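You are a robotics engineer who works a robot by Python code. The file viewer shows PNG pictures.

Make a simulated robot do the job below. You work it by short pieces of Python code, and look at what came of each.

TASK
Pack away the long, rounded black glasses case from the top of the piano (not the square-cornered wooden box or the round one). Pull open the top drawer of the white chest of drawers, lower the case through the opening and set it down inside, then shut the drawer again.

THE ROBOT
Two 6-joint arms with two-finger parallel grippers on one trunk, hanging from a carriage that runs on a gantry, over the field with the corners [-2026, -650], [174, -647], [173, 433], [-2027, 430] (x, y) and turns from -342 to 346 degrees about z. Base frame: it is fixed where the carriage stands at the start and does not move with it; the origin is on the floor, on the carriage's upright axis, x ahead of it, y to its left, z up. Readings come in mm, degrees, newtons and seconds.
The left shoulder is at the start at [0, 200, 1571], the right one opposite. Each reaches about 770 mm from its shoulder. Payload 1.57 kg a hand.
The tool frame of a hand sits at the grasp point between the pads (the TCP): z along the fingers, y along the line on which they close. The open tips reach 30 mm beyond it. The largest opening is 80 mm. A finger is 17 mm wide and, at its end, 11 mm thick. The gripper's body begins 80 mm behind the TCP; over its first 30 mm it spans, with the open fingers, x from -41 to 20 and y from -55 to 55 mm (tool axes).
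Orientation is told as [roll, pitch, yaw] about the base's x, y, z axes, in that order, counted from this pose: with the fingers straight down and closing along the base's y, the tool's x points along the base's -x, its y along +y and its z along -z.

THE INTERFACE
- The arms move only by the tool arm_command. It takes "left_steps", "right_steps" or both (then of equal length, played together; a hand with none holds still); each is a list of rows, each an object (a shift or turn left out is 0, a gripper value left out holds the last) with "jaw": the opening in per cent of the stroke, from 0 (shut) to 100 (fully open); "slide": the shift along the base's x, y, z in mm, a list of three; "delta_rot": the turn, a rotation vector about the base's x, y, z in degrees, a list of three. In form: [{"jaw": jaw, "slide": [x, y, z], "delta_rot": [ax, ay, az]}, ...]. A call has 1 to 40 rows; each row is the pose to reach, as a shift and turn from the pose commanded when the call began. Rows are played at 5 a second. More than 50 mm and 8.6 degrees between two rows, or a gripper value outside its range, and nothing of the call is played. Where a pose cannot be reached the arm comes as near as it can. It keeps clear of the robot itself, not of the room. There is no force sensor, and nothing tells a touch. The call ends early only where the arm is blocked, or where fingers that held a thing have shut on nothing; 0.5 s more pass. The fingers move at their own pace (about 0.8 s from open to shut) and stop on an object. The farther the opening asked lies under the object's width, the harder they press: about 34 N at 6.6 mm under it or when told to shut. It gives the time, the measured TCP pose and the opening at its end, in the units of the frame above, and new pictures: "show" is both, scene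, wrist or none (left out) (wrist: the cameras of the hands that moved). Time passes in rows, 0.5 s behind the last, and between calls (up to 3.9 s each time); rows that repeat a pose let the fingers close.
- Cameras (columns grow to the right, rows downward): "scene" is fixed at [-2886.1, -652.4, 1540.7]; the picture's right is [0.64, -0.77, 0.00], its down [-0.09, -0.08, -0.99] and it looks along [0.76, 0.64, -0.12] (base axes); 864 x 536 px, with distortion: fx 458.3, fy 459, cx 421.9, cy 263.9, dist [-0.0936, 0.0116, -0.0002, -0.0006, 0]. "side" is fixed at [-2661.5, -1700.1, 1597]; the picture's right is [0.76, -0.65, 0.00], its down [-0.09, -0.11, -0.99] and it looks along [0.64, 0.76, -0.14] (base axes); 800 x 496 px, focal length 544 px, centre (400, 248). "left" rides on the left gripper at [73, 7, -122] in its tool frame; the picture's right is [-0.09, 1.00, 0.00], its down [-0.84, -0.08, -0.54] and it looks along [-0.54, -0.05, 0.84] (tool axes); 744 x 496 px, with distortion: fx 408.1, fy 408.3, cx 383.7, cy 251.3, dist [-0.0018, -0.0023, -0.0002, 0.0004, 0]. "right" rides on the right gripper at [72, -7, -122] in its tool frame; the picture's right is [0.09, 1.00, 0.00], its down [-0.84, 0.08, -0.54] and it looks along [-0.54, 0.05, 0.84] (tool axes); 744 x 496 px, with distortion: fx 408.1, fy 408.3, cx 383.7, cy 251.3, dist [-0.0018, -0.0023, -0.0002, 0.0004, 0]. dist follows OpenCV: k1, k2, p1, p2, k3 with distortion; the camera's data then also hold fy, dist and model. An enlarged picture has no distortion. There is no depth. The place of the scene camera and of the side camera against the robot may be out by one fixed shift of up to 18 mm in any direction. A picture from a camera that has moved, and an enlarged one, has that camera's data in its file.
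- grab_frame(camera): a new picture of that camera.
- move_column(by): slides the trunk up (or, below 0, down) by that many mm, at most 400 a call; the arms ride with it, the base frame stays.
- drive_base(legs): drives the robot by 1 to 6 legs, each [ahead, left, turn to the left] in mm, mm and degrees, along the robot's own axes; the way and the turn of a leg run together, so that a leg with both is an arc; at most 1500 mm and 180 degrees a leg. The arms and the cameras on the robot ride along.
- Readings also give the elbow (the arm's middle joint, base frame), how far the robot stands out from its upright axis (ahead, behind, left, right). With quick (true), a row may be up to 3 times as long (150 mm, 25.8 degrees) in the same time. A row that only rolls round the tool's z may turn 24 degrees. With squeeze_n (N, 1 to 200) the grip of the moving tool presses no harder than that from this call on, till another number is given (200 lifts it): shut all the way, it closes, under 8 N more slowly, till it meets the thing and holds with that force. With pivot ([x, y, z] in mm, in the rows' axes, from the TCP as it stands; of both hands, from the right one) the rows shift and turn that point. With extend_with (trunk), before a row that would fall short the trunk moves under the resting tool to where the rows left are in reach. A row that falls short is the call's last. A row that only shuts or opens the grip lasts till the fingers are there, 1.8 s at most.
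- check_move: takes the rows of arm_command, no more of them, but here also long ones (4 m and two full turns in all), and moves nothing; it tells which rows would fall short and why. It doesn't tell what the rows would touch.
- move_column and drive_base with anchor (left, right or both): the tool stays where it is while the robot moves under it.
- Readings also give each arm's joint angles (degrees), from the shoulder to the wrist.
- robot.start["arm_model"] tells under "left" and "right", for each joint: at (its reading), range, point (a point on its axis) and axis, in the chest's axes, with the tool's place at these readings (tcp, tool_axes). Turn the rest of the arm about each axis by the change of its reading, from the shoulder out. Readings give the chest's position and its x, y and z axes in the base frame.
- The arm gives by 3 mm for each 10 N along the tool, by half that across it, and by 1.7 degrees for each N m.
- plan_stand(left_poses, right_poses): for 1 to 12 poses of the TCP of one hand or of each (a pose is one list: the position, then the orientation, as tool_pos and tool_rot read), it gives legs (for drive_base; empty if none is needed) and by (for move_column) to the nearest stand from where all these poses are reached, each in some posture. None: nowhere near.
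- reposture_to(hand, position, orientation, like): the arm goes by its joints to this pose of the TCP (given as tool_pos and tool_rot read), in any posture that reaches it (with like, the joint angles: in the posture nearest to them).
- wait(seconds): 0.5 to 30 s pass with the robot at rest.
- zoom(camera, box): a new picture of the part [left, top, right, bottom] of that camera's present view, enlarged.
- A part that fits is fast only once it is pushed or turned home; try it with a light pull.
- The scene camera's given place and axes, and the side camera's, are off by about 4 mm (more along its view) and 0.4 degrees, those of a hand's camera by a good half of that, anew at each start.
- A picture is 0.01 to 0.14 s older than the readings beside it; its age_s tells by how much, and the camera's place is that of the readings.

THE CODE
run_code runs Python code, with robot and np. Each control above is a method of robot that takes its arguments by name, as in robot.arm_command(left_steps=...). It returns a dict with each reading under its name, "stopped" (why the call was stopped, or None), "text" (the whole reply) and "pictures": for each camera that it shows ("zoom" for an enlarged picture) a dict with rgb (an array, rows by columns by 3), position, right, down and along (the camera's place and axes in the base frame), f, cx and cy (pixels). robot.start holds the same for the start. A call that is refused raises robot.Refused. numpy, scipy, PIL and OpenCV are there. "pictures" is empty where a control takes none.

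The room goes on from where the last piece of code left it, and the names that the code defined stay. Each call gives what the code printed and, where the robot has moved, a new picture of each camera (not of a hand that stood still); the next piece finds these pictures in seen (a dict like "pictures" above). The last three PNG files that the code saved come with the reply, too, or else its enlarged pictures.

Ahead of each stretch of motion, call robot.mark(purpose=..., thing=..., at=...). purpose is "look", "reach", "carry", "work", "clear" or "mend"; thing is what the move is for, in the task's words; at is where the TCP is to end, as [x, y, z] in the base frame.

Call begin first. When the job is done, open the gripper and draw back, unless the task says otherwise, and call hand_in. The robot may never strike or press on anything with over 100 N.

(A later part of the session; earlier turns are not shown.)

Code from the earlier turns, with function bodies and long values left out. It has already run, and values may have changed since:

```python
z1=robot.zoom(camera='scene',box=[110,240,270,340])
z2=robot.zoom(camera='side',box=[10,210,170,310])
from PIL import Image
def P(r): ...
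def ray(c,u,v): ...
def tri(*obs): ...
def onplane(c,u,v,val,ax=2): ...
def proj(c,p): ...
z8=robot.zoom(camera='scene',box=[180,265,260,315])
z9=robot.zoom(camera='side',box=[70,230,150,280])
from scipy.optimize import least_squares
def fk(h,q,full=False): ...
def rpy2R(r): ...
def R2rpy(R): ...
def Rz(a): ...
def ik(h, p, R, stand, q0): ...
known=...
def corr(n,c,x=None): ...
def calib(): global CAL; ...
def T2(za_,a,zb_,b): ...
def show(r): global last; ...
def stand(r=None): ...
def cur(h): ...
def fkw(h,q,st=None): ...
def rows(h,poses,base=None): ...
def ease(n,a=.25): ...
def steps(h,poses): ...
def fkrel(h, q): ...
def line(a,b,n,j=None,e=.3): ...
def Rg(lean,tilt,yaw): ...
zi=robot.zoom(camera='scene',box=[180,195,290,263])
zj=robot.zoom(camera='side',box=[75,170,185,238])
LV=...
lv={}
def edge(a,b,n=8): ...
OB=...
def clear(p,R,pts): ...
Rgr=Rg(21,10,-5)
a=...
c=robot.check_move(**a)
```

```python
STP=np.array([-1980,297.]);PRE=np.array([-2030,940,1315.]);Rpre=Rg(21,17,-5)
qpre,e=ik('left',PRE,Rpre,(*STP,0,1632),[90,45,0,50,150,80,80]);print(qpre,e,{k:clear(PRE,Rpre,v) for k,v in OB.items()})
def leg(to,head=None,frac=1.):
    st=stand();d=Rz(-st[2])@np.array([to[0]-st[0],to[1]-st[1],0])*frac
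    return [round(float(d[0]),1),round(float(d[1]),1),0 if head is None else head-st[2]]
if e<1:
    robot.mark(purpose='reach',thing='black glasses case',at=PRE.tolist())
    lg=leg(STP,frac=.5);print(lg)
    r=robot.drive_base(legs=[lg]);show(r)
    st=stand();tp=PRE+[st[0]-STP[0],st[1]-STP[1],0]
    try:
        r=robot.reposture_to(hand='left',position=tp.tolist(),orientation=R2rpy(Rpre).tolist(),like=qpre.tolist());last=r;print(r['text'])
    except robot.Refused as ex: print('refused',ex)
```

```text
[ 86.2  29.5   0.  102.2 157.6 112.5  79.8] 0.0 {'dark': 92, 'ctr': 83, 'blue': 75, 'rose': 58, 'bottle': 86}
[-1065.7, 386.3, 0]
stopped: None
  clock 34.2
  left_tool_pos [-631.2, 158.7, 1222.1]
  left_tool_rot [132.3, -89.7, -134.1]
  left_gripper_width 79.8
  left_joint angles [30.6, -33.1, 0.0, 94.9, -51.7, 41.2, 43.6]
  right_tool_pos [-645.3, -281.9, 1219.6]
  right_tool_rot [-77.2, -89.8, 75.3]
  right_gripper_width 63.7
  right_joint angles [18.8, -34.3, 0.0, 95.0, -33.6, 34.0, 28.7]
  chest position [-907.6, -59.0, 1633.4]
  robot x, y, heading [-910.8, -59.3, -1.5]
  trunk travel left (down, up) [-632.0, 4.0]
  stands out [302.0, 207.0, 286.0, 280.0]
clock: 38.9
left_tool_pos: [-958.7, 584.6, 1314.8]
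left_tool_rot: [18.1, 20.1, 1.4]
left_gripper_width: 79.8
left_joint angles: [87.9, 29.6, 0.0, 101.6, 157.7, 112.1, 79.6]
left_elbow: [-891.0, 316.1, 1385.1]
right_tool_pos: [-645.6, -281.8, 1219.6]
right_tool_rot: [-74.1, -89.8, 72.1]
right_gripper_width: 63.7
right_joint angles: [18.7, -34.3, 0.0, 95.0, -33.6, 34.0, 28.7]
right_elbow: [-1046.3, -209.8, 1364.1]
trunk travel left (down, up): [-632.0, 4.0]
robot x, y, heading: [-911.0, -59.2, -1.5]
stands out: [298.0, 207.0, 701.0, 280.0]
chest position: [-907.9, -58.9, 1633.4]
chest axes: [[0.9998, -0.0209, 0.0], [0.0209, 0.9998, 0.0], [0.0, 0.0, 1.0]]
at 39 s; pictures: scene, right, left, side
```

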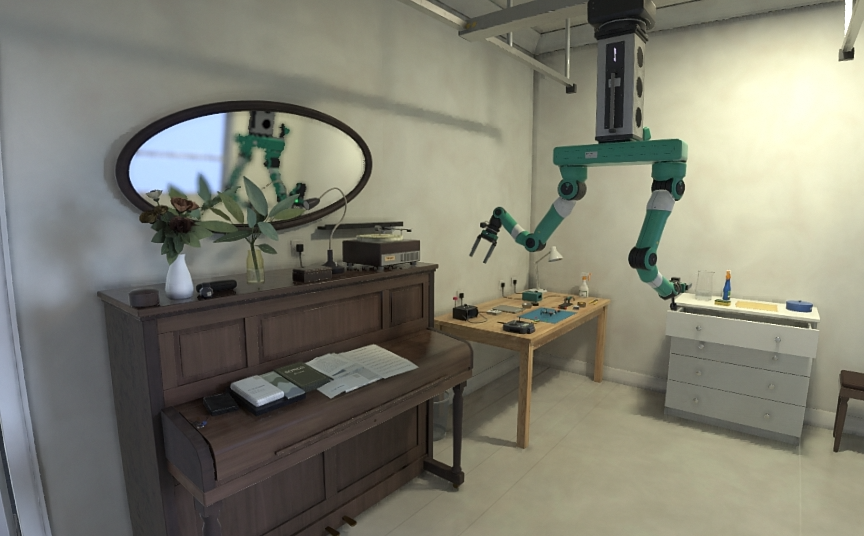

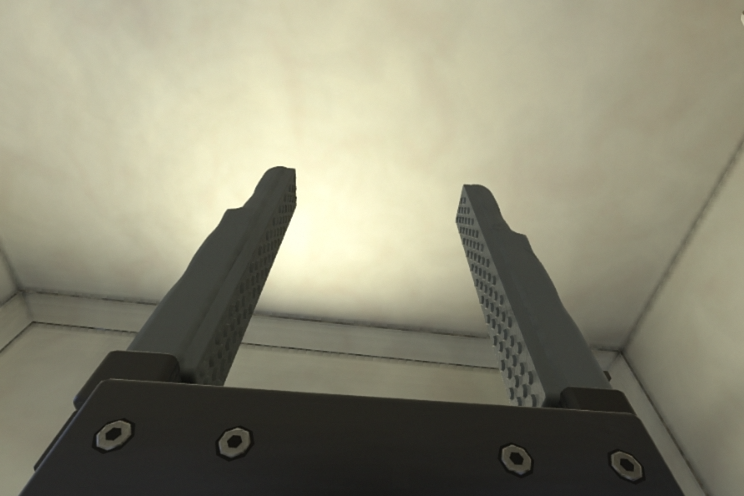

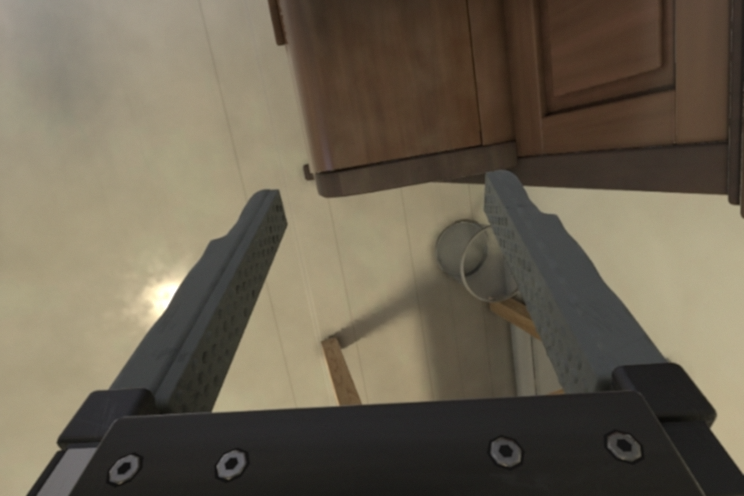

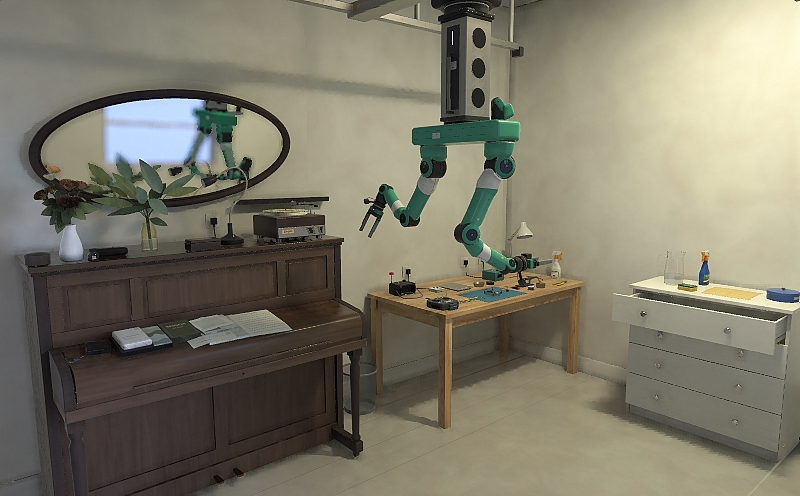

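```python
def stand(r=None):
    r=r or last;c=r['chest position'];ax=r['chest axes'][0];return (c[0],c[1],float(np.degrees(np.arctan2(ax[1],ax[0]))),c[2])
lg=leg([-1975,295]);print(lg)
robot.mark(purpose='reach',thing='black glasses case',at=PRE.tolist())
r=robot.drive_base(legs=[lg]);last=r;print(r['text'])
zk=robot.zoom(camera='scene',box=[165,205,335,311]);zl=robot.zoom(camera='side',box=[55,175,205,268])
```

```text
[-1074.3, 331.5, 0]
clock: 44.5
left_tool_pos: [-2007.8, 930.7, 1316.3]
left_tool_rot: [18.2, 20.1, 2.7]
left_gripper_width: 79.8
left_joint angles: [87.9, 29.6, 0.0, 101.7, 157.7, 112.1, 79.6]
left_elbow: [-1939.0, 662.7, 1386.1]
right_tool_pos: [-1680.7, 69.2, 1218.7]
right_tool_rot: [-77.0, -89.9, 76.2]
right_gripper_width: 63.7
right_joint angles: [18.7, -34.3, 0.0, 95.0, -33.6, 34.0, 28.7]
right_elbow: [-2085.2, 134.8, 1363.1]
trunk travel left (down, up): [-632.0, 4.0]
robot x, y, heading: [-1945.5, 287.6, -0.0]
stands out: [298.0, 207.0, 701.0, 280.0]
chest position: [-1948.1, 286.2, 1632.4]
chest axes: [[1.0, -0.0032, 0.0001], [0.0032, 1.0, 0.0], [-0.0001, 0.0, 1.0]]
at 45 s; pictures: scene, right, left, side, 045_zoom.png, 046_zoom.png
```

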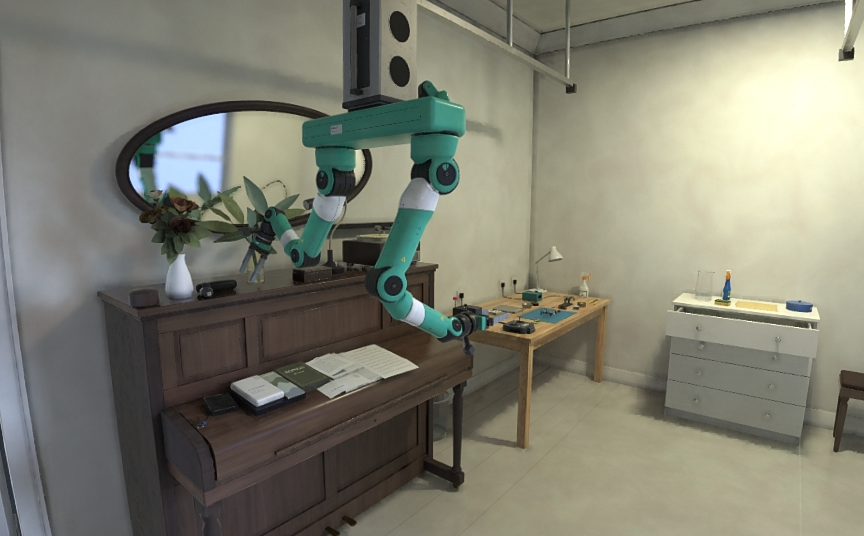

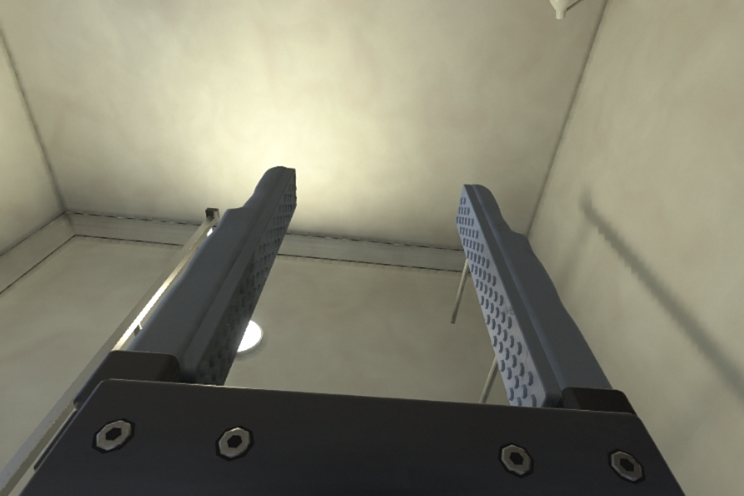

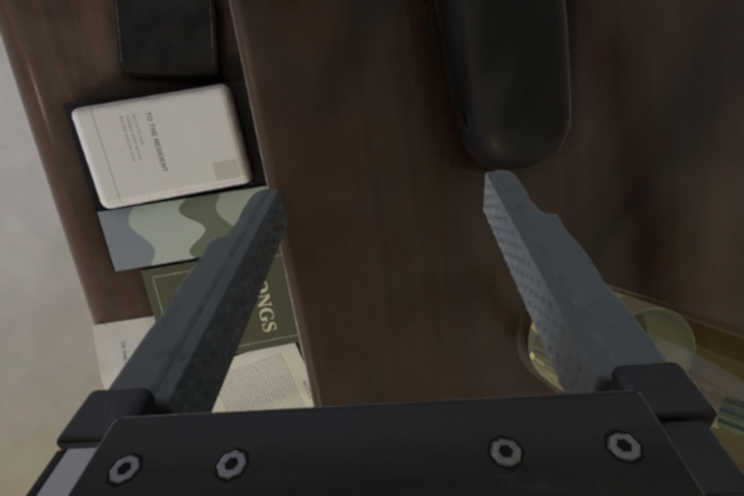

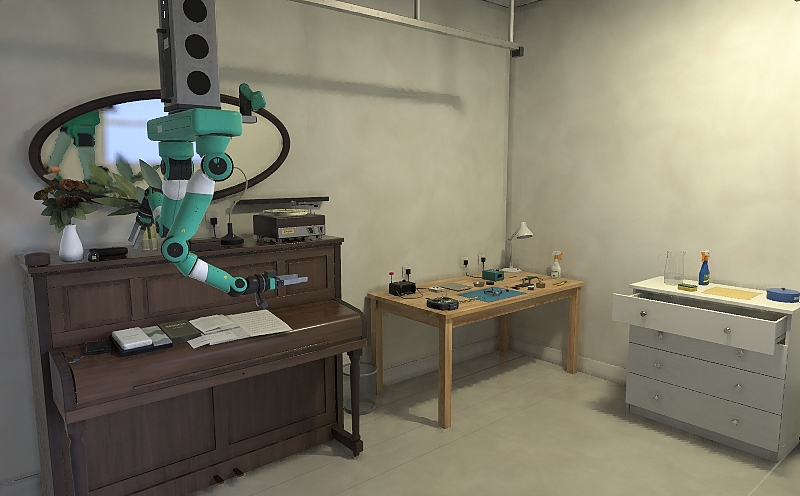

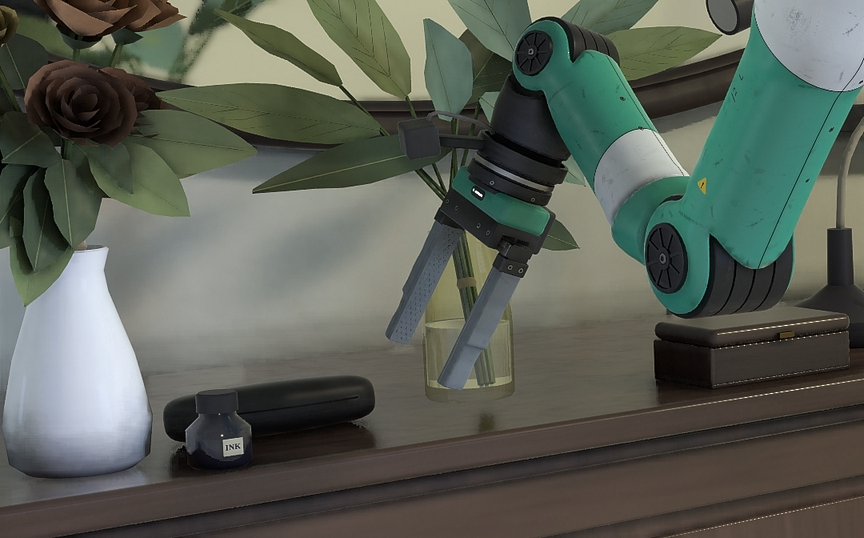

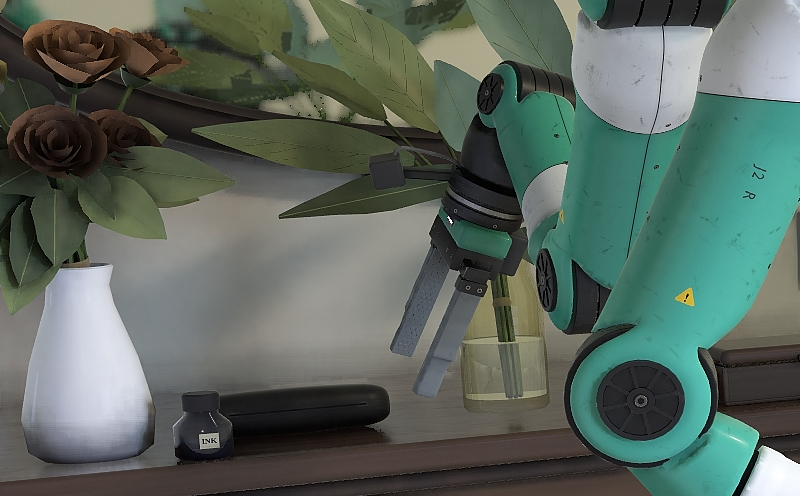

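```python
s4=dict(seen)
p,R=cur('left')
tf=p+R@[0,45.4,30];tn=p+R@[0,-45.4,30]
for n,z,t,uv in [('scene',zk,tf,(398,340.5)),('scene',zk,tn,(450.5,386)),('side',zl,tf,(401.5,353.5)),('side',zl,tn,(424.5,394))]:
    print(n,proj(corr(n,P(z)),t)-uv);known.append((n,P(z),uv,t))
_=calib()
for k,(a,b) in LV.items(): lv[k],e=T2(zi,a,zj,b)
print({k:v.tolist() for k,v in lv.items()})
print('seam',tri((corr('scene',P(z8)),584,203),(corr('side',P(z9)),538,205),(s4['left'],467,129)))
zm=robot.zoom(camera='left',box=[370,0,670,200])
im=P(zm)['rgb'];Image.fromarray((255*(im/255.)**.55).astype('uint8')).save('a.png')
im=P(z8)['rgb'];Image.fromarray((255*(im/255.)**.55).astype('uint8')).save('b.png')
im=P(z9)['rgb'];Image.fromarray((255*(im/255.)**.55).astype('uint8')).save('c.png')
```

```text
scene [-3.95029456 -7.38832691]
scene [-3.32356069 -6.72679971]
side [-4.83901804 -7.20552353]
side [-5.15145021 -6.0544687 ]
[-3.59 -5.56  7.88  1.15  0.77 -0.63 -0.19  0.11  0.06 -1.73 -1.65  1.9
  0.23  0.08 -0.02] 0.2831954094128686
{'dk tip': [-2085.4, 1061.3, 1419.3], 'dk base': [-1923.3, 1053.1, 1449.8], 'dk low1': [-1999.2, 1059.2, 1419.6], 'dk low2': [-1934.9, 1056.4, 1435.6], 'dk up1': [-2008.2, 1097.1, 1448.0], 'dk up2': [-1934.2, 1081.6, 1457.8], 'ctr tip': [-1963.1, 1010.7, 1551.5], 'ctr base': [-1933.6, 1026.2, 1471.4], 'ctr R': [-1919.5, 1022.6, 1523.8], 'bl base': [-1912.8, 1020.0, 1488.2], 'bl tip': [-1839.0, 992.2, 1414.0], 'bl low': [-1896.8, 1007.0, 1441.7], 'bl up': [-1855.9, 1018.9, 1482.6], 'ros tip': [-2143.9, 925.7, 1457.5], 'ros2': [-2197.4, 916.6, 1415.6], 'rosR': [-2155.0, 1000.5, 1553.1]}
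seam (array([-2043.2,   993.1,  1260.4]), [0.7, 0.8, 0.2])
at 45 s; pictures: a.png, b.png, c.png
```

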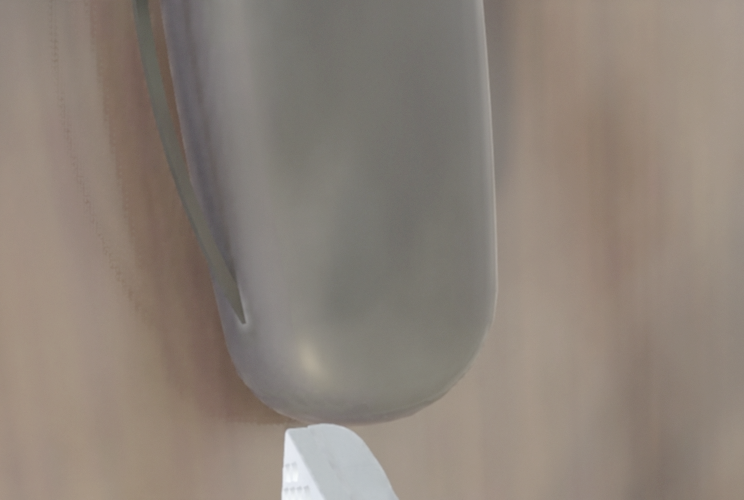

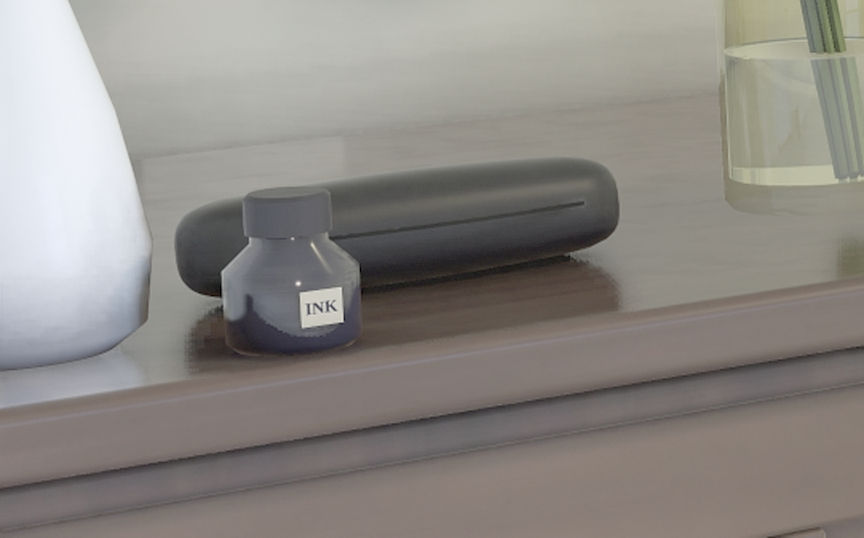

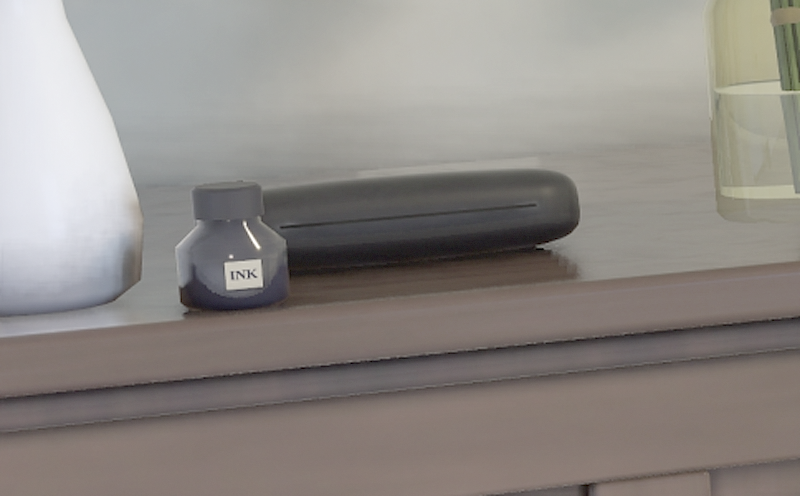

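```python
sil=[(P(zm),[(484,5),(490,110),(495,220),(495,310),(480,358),(445,395),(400,418),(350,424),(275,411),(240,375),(222,325),(205,250),(180,130),(162,20)]),
(corr('scene',P(z8)),[(175,243),(180,222),(200,206),(240,195),(340,180),(430,168),(520,159),(570,157),(600,165),(616,185),(619,210),(611,234),(585,248),(500,266),(400,281),(215,296),(190,288),(178,268)]),
(corr('side',P(z9)),[(270,185),(350,179),(440,172),(520,169),(555,171),(574,184),(580,208),(574,230),(545,243),(450,255),(350,264),(295,268)])]
from scipy.spatial import ConvexHull
def sp(x,e): return np.sign(x)*abs(x)**e
U,V=np.meshgrid(np.linspace(-np.pi,np.pi,73),np.linspace(-np.pi/2,np.pi/2,37))
def model(x):
    q=np.stack([x[4]*sp(np.sin(V),x[7]),x[5]*sp(np.cos(V),x[7])*sp(np.cos(U),x[8]),x[6]*sp(np.cos(V),x[7])*sp(np.sin(U),x[8])],-1).reshape(-1,3)
    return q@Rz(x[3]).T+x[:3]
def projN(c,p):
    q=p-c['position'];z=q@c['along'];return np.stack([c['cx']+c['f']*(q@c['right'])/z,c['cy']+c['f']*(q@c['down'])/z],1)
def f(x):
    m=model(x);r=[]
    for c,pts in sil:
        H=ConvexHull(projN(c,m)).equations;r.append((np.array(pts)@H[:,:2].T+H[:,2]).max(1))
    return np.concatenate(r)
s=least_squares(f,[-2100,1020,1253,0,80,30,19,.4,.6],x_scale=[1,1,1,1,1,1,1,.02,.02]);CASE=s.x;print(s.x.round(2),np.sqrt(np.mean(s.fun**2)))
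print('seam',onplane(P(zm),140,5,1260.4),onplane(P(zm),175,150,1260.4),onplane(P(zm),244,322,1260.4))
print('piano edge',onplane(s4['left'],229,0,1233),onplane(s4['left'],316,404,1233))
print('ink',T2(z1,(530.5,229),z2,(413,192)),'vase',T2(z1,(391,80),z2,(302,73)),'bottle',T2(z1,(782,63),z2,(689,63)))
OB.update({'dark':np.array(edge('dk tip','dk low1')+edge('dk low1','dk low2')+edge('dk low2','dk base')),
'ctr':np.array(edge('ctr tip','ctr base')+edge('ctr R','ctr base')),'blue':np.array(edge('bl base','bl low')+edge('bl low','bl tip')),'rose':np.array([lv['ros tip'],lv['ros2'],lv['rosR']])})
```

```text
[-2.09888e+03  1.01876e+03  1.25661e+03  3.56000e+00  7.86200e+01
  3.09200e+01  1.92600e+01  5.10000e-01  8.50000e-01] 2.1596562131809147
seam [-2101.2   979.8  1260.4] [-2076.2   983.4  1260.4] [-2043.4   993.8  1260.4]
piano edge [-2116.8   894.9  1233. ] [-1906.5   895.3  1233. ]
ink (array([-2179.9,   930.7,  1288.1]), [0.3, 0.3]) vase (array([-2249.7,   969.3,  1394.4]), [0.0, 0.0]) bottle (array([-1909.7,  1065.8,  1376.1]), [0.4, 0.4])
at 45 s; pictures: none, as the robot has not moved
```

```python
p,R=cur('left');print({k:clear(p+[-45,45,0],R,v) for k,v in OB.items()})
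robot.mark(purpose='reach',thing='black glasses case',at=[-2092,1017,1274])
r=robot.drive_base(legs=[[-45,45,0]]);last=r;print(r['text'])
g=robot.grab_frame(camera='left');s5=g['pictures']['left']
Image.fromarray((255*(s5['rgb']/255.)**.6).astype('uint8')).save('a.png')
zn=robot.zoom(camera='left',box=[220,0,640,280]);Image.fromarray((255*(P(zn)['rgb']/255.)**.7).astype('uint8')).save('b.png')
```

```text
{'dark': 57, 'ctr': 63, 'blue': 73, 'rose': 41, 'bottle': 73}
clock: 45.7
left_tool_pos: [-2052.8, 975.8, 1315.3]
left_tool_rot: [18.1, 20.0, 2.6]
left_gripper_width: 79.8
left_joint angles: [87.9, 29.6, 0.0, 101.7, 157.7, 112.1, 79.6]
left_elbow: [-1983.2, 712.0, 1386.3]
right_tool_pos: [-1724.6, 113.6, 1219.3]
right_tool_rot: [-76.3, -89.8, 75.3]
right_gripper_width: 63.7
right_joint angles: [18.7, -34.3, 0.0, 95.0, -33.6, 34.0, 28.6]
right_elbow: [-2128.4, 181.7, 1366.4]
trunk travel left (down, up): [-632.0, 4.0]
robot x, y, heading: [-1989.5, 335.0, -0.2]
stands out: [298.0, 207.0, 701.0, 280.0]
chest position: [-1992.5, 333.5, 1632.8]
chest axes: [[1.0, -0.005, 0.0], [0.005, 1.0, 0.0], [0.0, 0.0, 1.0]]
at 46 s; pictures: scene, right, left, side, a.png, b.png
```

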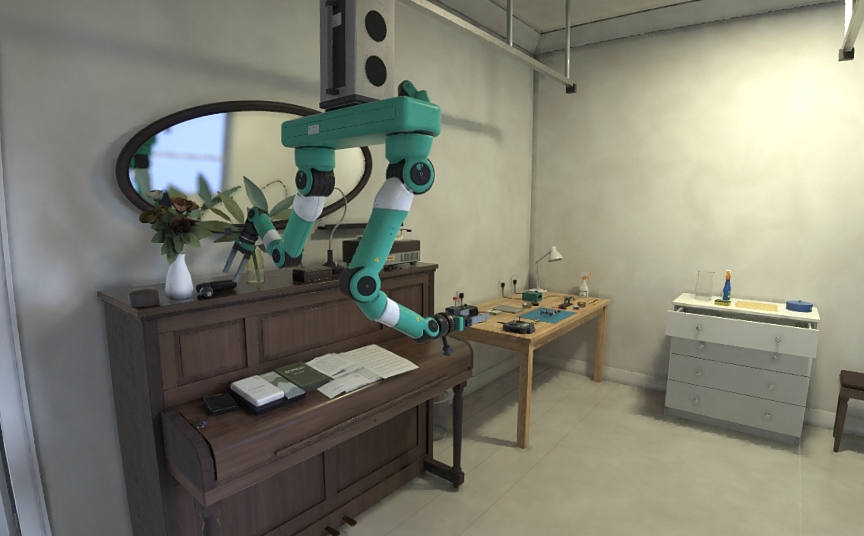

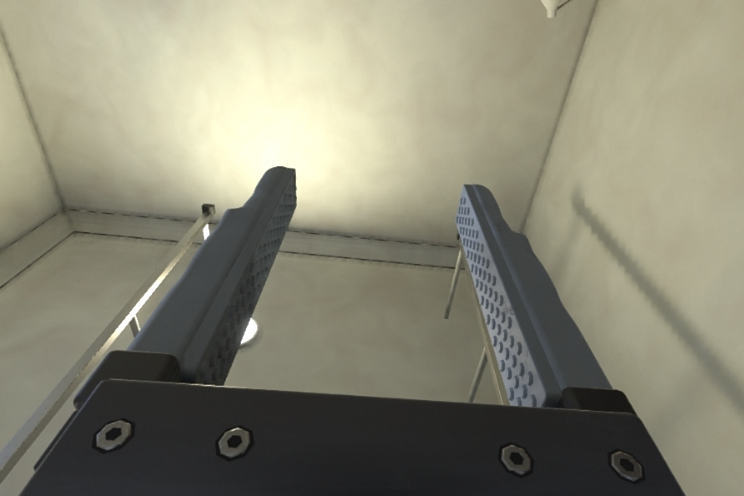

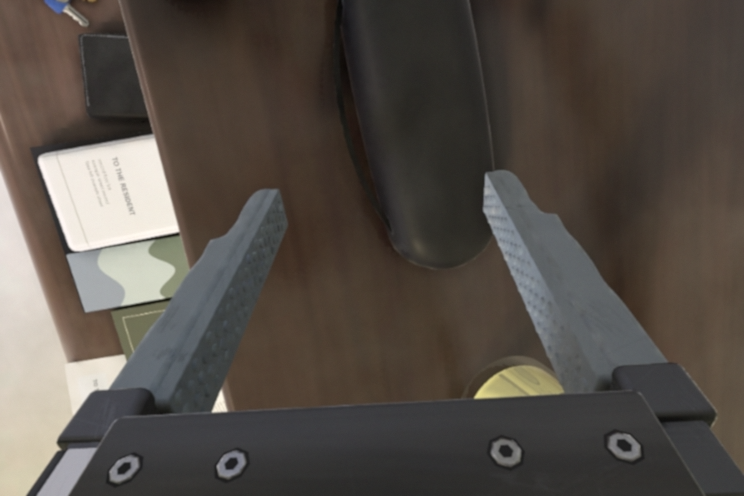

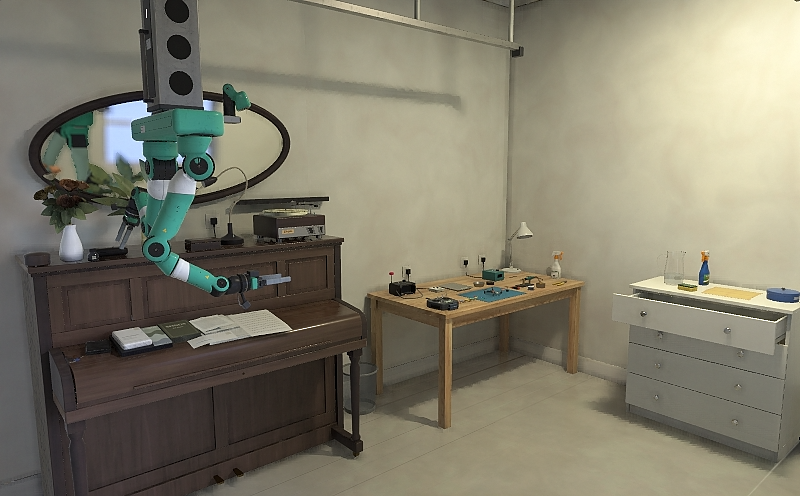

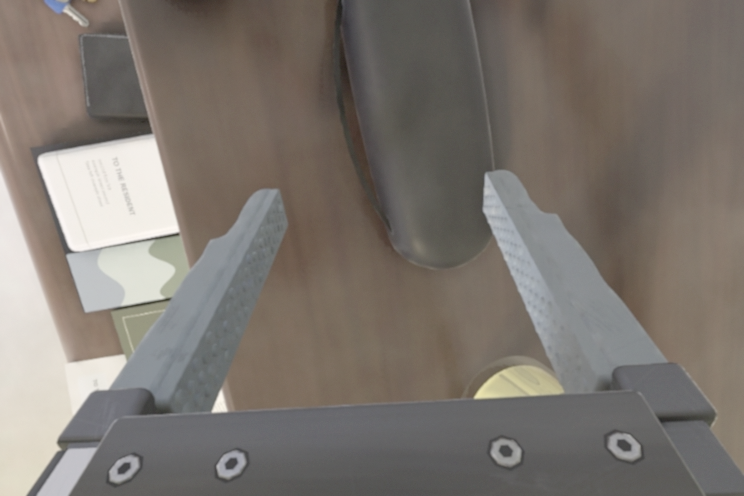

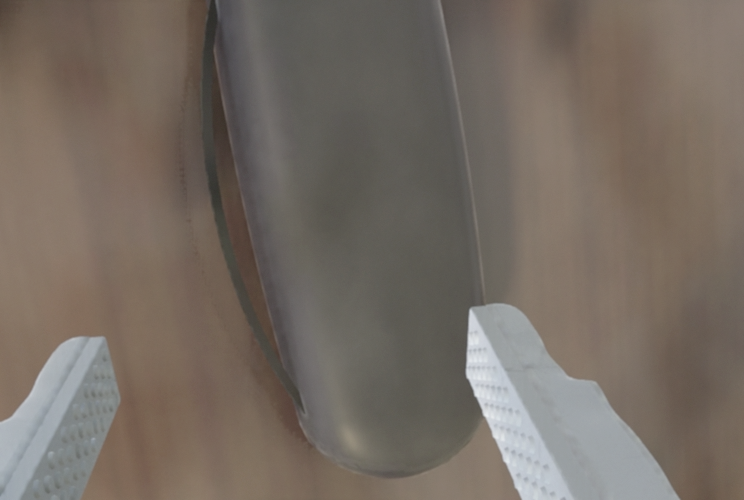

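```python
sil.append((P(zn),[(441,5),(455,90),(470,180),(483,280),(476,430),(445,463),(395,477),(350,469),(315,445),(281,360),(260,275),(238,170),(219,70)]))
s=least_squares(f,CASE,x_scale=[1,1,1,1,1,1,1,.02,.02]);CASE=s.x;np.set_printoptions(suppress=True);print(s.x.round(2),np.sqrt(np.mean(s.fun**2)));print(s.fun.round(1))
print('seam end',tri((P(zn),305,414),(P(zm),244,322)),tri((P(zn),305,414),(P(zm),244,322),(corr('scene',P(z8)),584,203)))
for uv in [(210,5),(202,100),(208,185),(232,280),(441,5),(455,90),(470,180),(219,70),(238,170)]: print(uv,onplane(P(zn),*uv,1259))
p,R=cur('left')
for t in ([8.5,40,30],[-8.5,40,30],[8.5,-40,30],[-8.5,-40,30]): print(t,proj(P(zn),p+R@t).round(1))
Rgr=Rg(21,4,1);pg=np.array([-2092,1015.5,1275.])
print(ik('left',pg,Rgr,stand(),last['left_joint angles']),{k:clear(pg,Rgr,v) for k,v in OB.items()})
```

```text
[-2099.24  1018.2   1256.69     3.67    78.74    29.44    18.84     0.52
     0.65] 2.4685413413990602
[ 2.5 -1.6 -2.9  2.9  2.8  1.1  6.7  1.5 -0.8  3.8  1.2 -1.7  0.6 -0.1
 -1.8 -0.4  1.4 -0.2 -1.8 -1.8 -1.3  3.2  2.  -4.1 -4.4 -1.2 -0.5 -1.6
 -2.1  3.7  3.8 -1.7  2.3 -0.1 -1.  -0.5  3.   0.7  0.3  1.6  1.3 -1.3
 -2.2 -2.4  0.5 -0.7  0.5 -0.9 -5.  -2.5 -4.  -7.3  0.8  1.5  1.9  0.6
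 -0.6]
seam end (array([-2043.7,   994.3,  1258.8]), [0.4, 0.4]) (array([-2043.8,   993.7,  1260.4]), [0.5, 0.4, 0.1])
(210, 5) [-2147.5   985.8  1259. ]
(202, 100) [-2126.5   980.   1259. ]
(208, 185) [-2106.6   977.9  1259. ]
(232, 280) [-2082.6   980.   1259. ]
(441, 5) [-2143.9  1047.2  1259. ]
(455, 90) [-2123.   1048.9  1259. ]
(470, 180) [-2099.5  1050.8  1259. ]
(219, 70) [-2132.9   985.5  1259. ]
(238, 170) [-2109.3   986.2  1259. ]
[8.5, 40, 30] [467.8 307.1]
[-8.5, 40, 30] [465. 376.]
[8.5, -40, 30] [109.8 339.3]
[-8.5, -40, 30] [126.2 404.9]
(array([ 92.7,  44.5,   0. ,  64.3, 158.5, 103.3,  83.3]), 0.0) {'dark': 16, 'ctr': 12, 'blue': 48, 'rose': 69, 'bottle': 76}
at 46 s; pictures: none, as the robot has not moved
```

```python
print('rose back',T2(zi,(132,236),zj,(75,233)),'ctr L',T2(zi,(531,205),zj,(447,198)))
OB['rose']=np.vstack([OB['rose'],T2(zi,(132,236),zj,(75,233))[0]])
Rgr=Rg(19.5,4,3);pg=np.array([-2093,1014.3,1275.5])
pl=[(np.array([-2063,984,1315.]),Rg(20.5,15,-2)),(np.array([-2079,998,1314.]),Rg(20,11.5,1)),(np.array([-2090,1007.5,1310.]),Rg(19.5,8.5,3)),(np.array([-2093,1011,1298.]),Rg(19.5,6.3,3)),(np.array([-2093,1013.3,1284.]),Rg(19.5,4.7,3)),(pg,Rgr)]
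for p,R in pl: print({k:clear(p,R,v) for k,v in OB.items()},(p+R@[0,40,30]).round(),(p+R@[0,-40,30]).round())
a=dict(left_steps=rows('left',pl));c=robot.check_move(**a);print(c['text'],steps('left',pl))
if 'every row' in c['text'] and min(clear(p,R,v) for p,R in pl for v in OB.values())>8:
    robot.mark(purpose='reach',thing='black glasses case',at=pg.tolist())
    r=robot.arm_command(**a);last=r;print(r['text'])
    zk=robot.zoom(camera='scene',box=[165,205,305,305]);zl=robot.zoom(camera='side',box=[60,185,180,268])
```

```text
rose back (array([-2185.4,   973.4,  1490.7]), [1.8, 1.8]) ctr L (array([-1969.9,  1006. ,  1502.1]), [0.1, 0.1])
{'dark': 46, 'ctr': 47, 'blue': 75, 'rose': 34, 'bottle': 75} [-2072.  1030.  1298.] [-2075.   953.  1278.]
{'dark': 25, 'ctr': 20, 'blue': 68, 'rose': 35, 'bottle': 83} [-2090.  1043.  1294.] [-2089.   964.  1278.]
{'dark': 9, 'ctr': 7, 'blue': 68, 'rose': 46, 'bottle': 91} [-2102.  1051.  1288.] [-2098.   972.  1276.]
{'dark': 5, 'ctr': 9, 'blue': 64, 'rose': 54, 'bottle': 88} [-2105.  1053.  1274.] [-2101.   974.  1266.]
{'dark': 7, 'ctr': 13, 'blue': 58, 'rose': 61, 'bottle': 83} [-2105.  1055.  1259.] [-2101.   975.  1253.]
{'dark': 16, 'ctr': 14, 'blue': 55, 'rose': 65, 'bottle': 81} [-2105.  1056.  1250.] [-2101.   976.  1244.]
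every row is in reach (np.float64(21.3), np.float64(4.6))
at 46 s; pictures: scene, side
```

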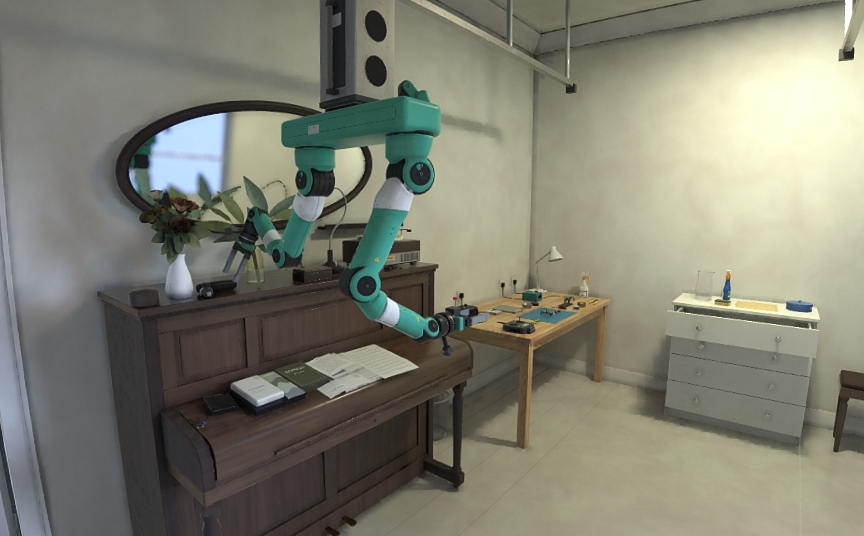

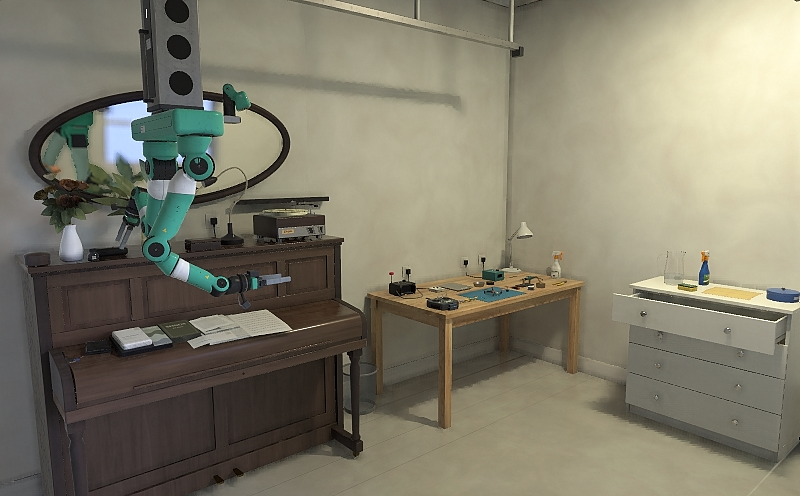

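```python
def tipose(t,R): return (np.array(t,float)-R@[0,0,30],R)
Rgr=Rg(19,5,2.5)
pl=[tipose([-2074,993,1289],Rg(20.5,16,-2)),tipose([-2091,1006,1288],Rg(19.5,14.5,0.5)),tipose([-2101,1014.5,1282],Rg(19,13,2)),tipose([-2103,1016.5,1271],Rg(19,11,2.5)),tipose([-2103,1016.5,1257],Rg(19,8,2.5)),tipose([-2103,1016.3,1248],Rgr)]
pg=pl[-1][0]
for p,R in pl: print(p.round(),{k:clear(p,R,v) for k,v in OB.items()},(p+R@[0,40,30]).round(),(p+R@[-8.5,-51,30]).round())
a=dict(left_steps=rows('left',pl));c=robot.check_move(**a);print(c['text'],steps('left',pl))
if 'every row' in c['text'] and min(clear(p,R,v) for p,R in pl for v in OB.values())>8:
    robot.mark(purpose='reach',thing='black glasses case',at=pg.tolist())
    r=robot.arm_command(**a);last=r;print(r['text'])
    zk=robot.zoom(camera='scene',box=[165,205,305,305]);zl=robot.zoom(camera='side',box=[60,185,180,268])
```

```text
[-2064.   985.  1316.] {'dark': 47, 'ctr': 50, 'blue': 77, 'rose': 33, 'bottle': 76} [-2073.  1031.  1300.] [-2068.   945.  1272.]
[-2081.   999.  1315.] {'dark': 29, 'ctr': 33, 'blue': 77, 'rose': 28, 'bottle': 87} [-2091.  1045.  1298.] [-2083.   957.  1272.]
[-2091.  1008.  1310.] {'dark': 17, 'ctr': 23, 'blue': 76, 'rose': 35, 'bottle': 93} [-2102.  1053.  1291.] [-2091.   966.  1268.]
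[-2093.  1012.  1299.] {'dark': 13, 'ctr': 19, 'blue': 71, 'rose': 42, 'bottle': 91} [-2105.  1056.  1279.] [-2093.   967.  1259.]
[-2093.  1013.  1285.] {'dark': 10, 'ctr': 17, 'blue': 64, 'rose': 52, 'bottle': 85} [-2105.  1056.  1263.] [-2093.   967.  1247.]
[-2093.  1014.  1276.] {'dark': 14, 'ctr': 17, 'blue': 58, 'rose': 63, 'bottle': 82} [-2105.  1056.  1251.] [-2093.   966.  1241.]
every row is in reach (np.float64(22.2), np.float64(3.0))
clock: 47.9
left_tool_pos: [-2091.0, 1014.9, 1277.4]
left_tool_rot: [5.2, 18.8, 4.1]
left_gripper_width: 79.8
left_joint angles: [93.6, 44.2, 0.0, 66.1, 160.5, 104.2, 84.1]
left_elbow: [-2005.6, 765.9, 1439.3]
right_tool_pos: [-1724.8, 113.7, 1219.3]
right_tool_rot: [-74.6, -89.8, 73.6]
right_gripper_width: 63.7
right_joint angles: [18.7, -34.3, 0.0, 95.0, -33.6, 34.0, 28.7]
right_elbow: [-2129.1, 181.5, 1366.2]
left joints allow a turn about the tool's z of: [250.0, -80.0]
trunk travel left (down, up): [-632.0, 4.0]
robot x, y, heading: [-1989.6, 335.1, -0.2]
stands out: [298.0, 207.0, 736.0, 280.0]
chest position: [-1992.7, 333.6, 1632.8]
chest axes: [[1.0, -0.005, 0.0], [0.005, 1.0, 0.0], [0.0, 0.0, 1.0]]
at 48 s; pictures: scene, left, side, 057_zoom.png, 058_zoom.png
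```

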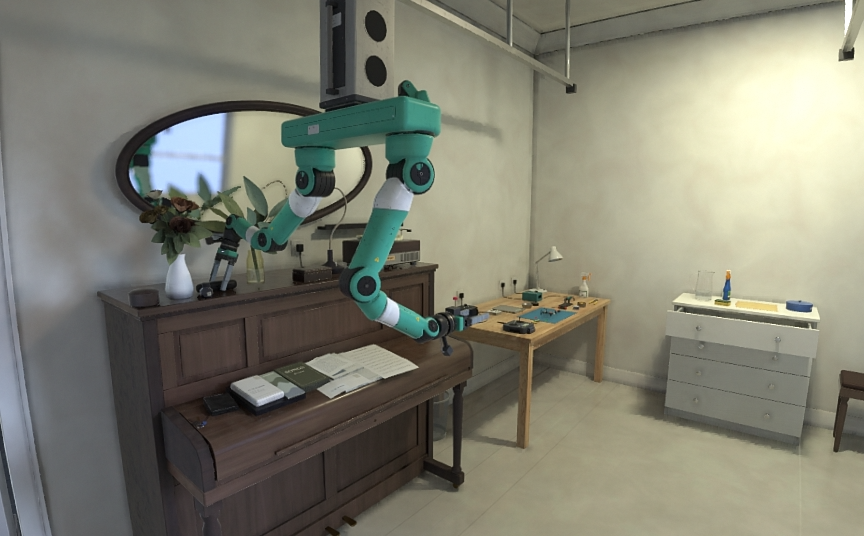

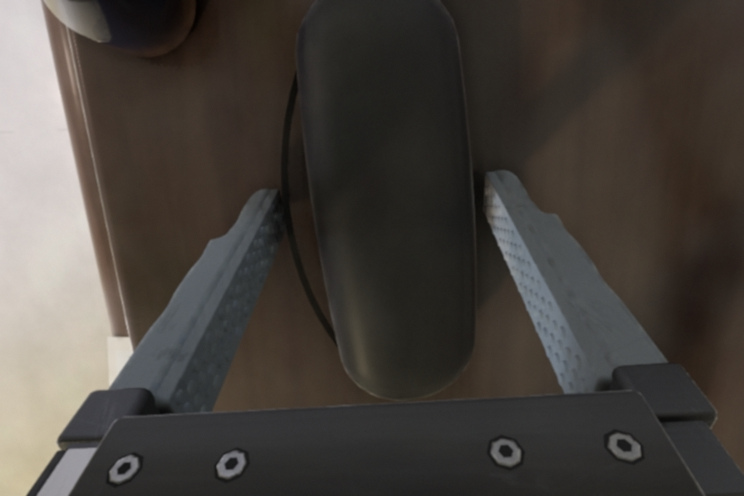

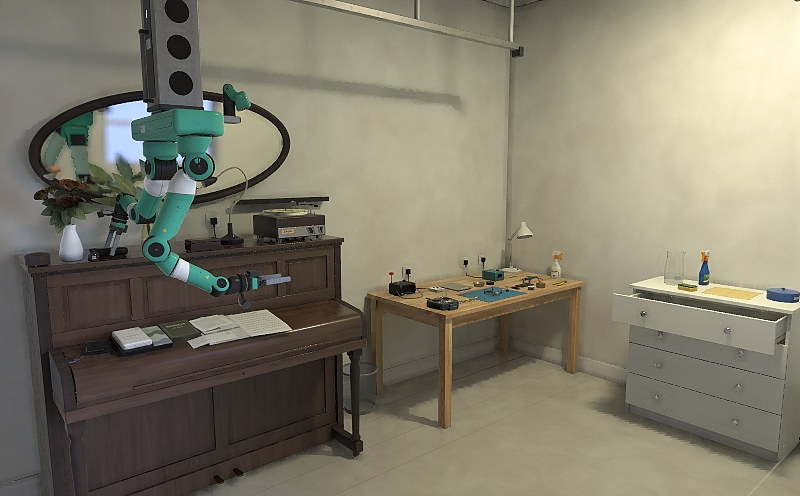

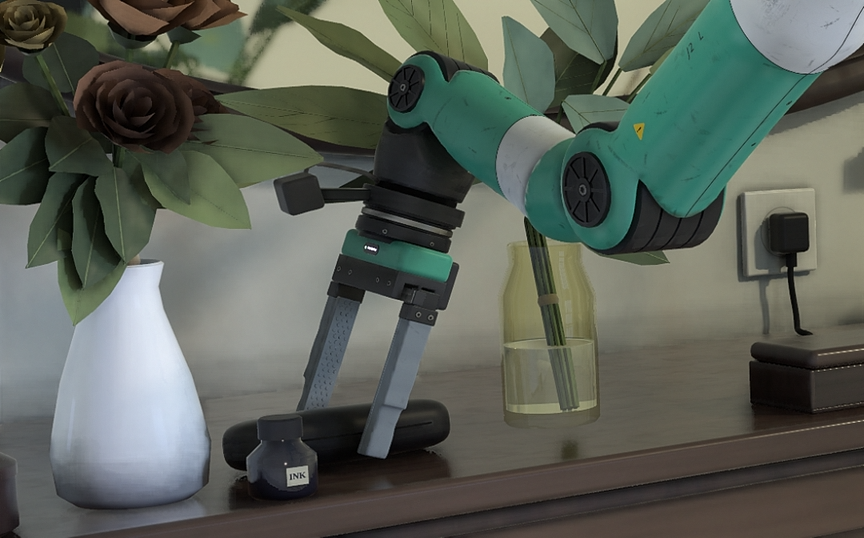

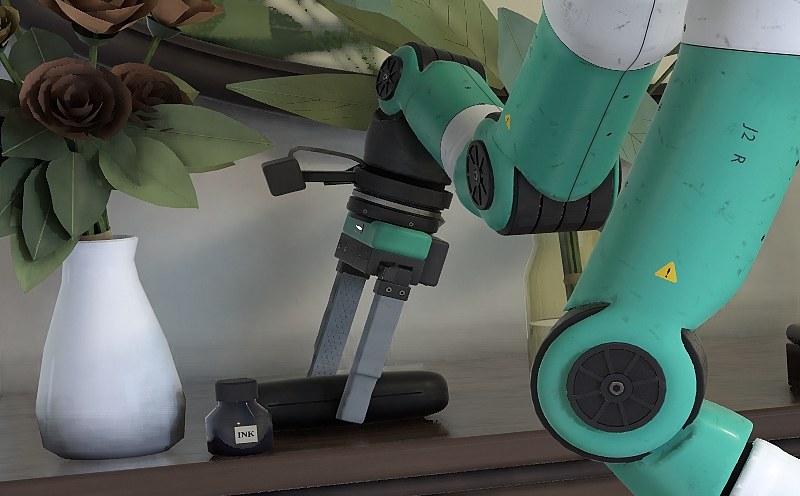

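```python
s6=dict(seen)
robot.mark(purpose='reach',thing='black glasses case',at=[-2091,1016,1275])
r=robot.arm_command(left_steps=[{'slide':[0,1.5,-2.5]},{'slide':[0,1.5,-2.5],'jaw':0}]);last=r;print(r['text'])
GRASP=cur('left')
zk=robot.zoom(camera='scene',box=[180,255,270,311])
```

```text
clock: 49.2
left_tool_pos: [-2092.4, 1015.2, 1274.2]
left_tool_rot: [5.2, 18.9, 4.1]
left_gripper_width: 60.2
left_joint angles: [93.6, 44.4, 0.0, 65.1, 160.6, 103.5, 84.5]
left_elbow: [-2005.8, 770.4, 1443.7]
right_tool_pos: [-1724.8, 113.8, 1219.3]
right_tool_rot: [-74.8, -89.8, 73.8]
right_gripper_width: 63.7
right_joint angles: [18.7, -34.3, 0.0, 95.0, -33.6, 34.0, 28.7]
right_elbow: [-2129.1, 181.5, 1366.2]
left joints allow a turn about the tool's z of: [250.0, -80.0]
trunk travel left (down, up): [-632.0, 4.0]
robot x, y, heading: [-1989.6, 335.1, -0.2]
stands out: [298.0, 207.0, 727.0, 280.0]
chest position: [-1992.7, 333.7, 1632.8]
chest axes: [[1.0, -0.005, 0.0], [0.005, 1.0, 0.0], [0.0, 0.0, 1.0]]
at 49 s; pictures: scene, left, side, 061_zoom.png
```

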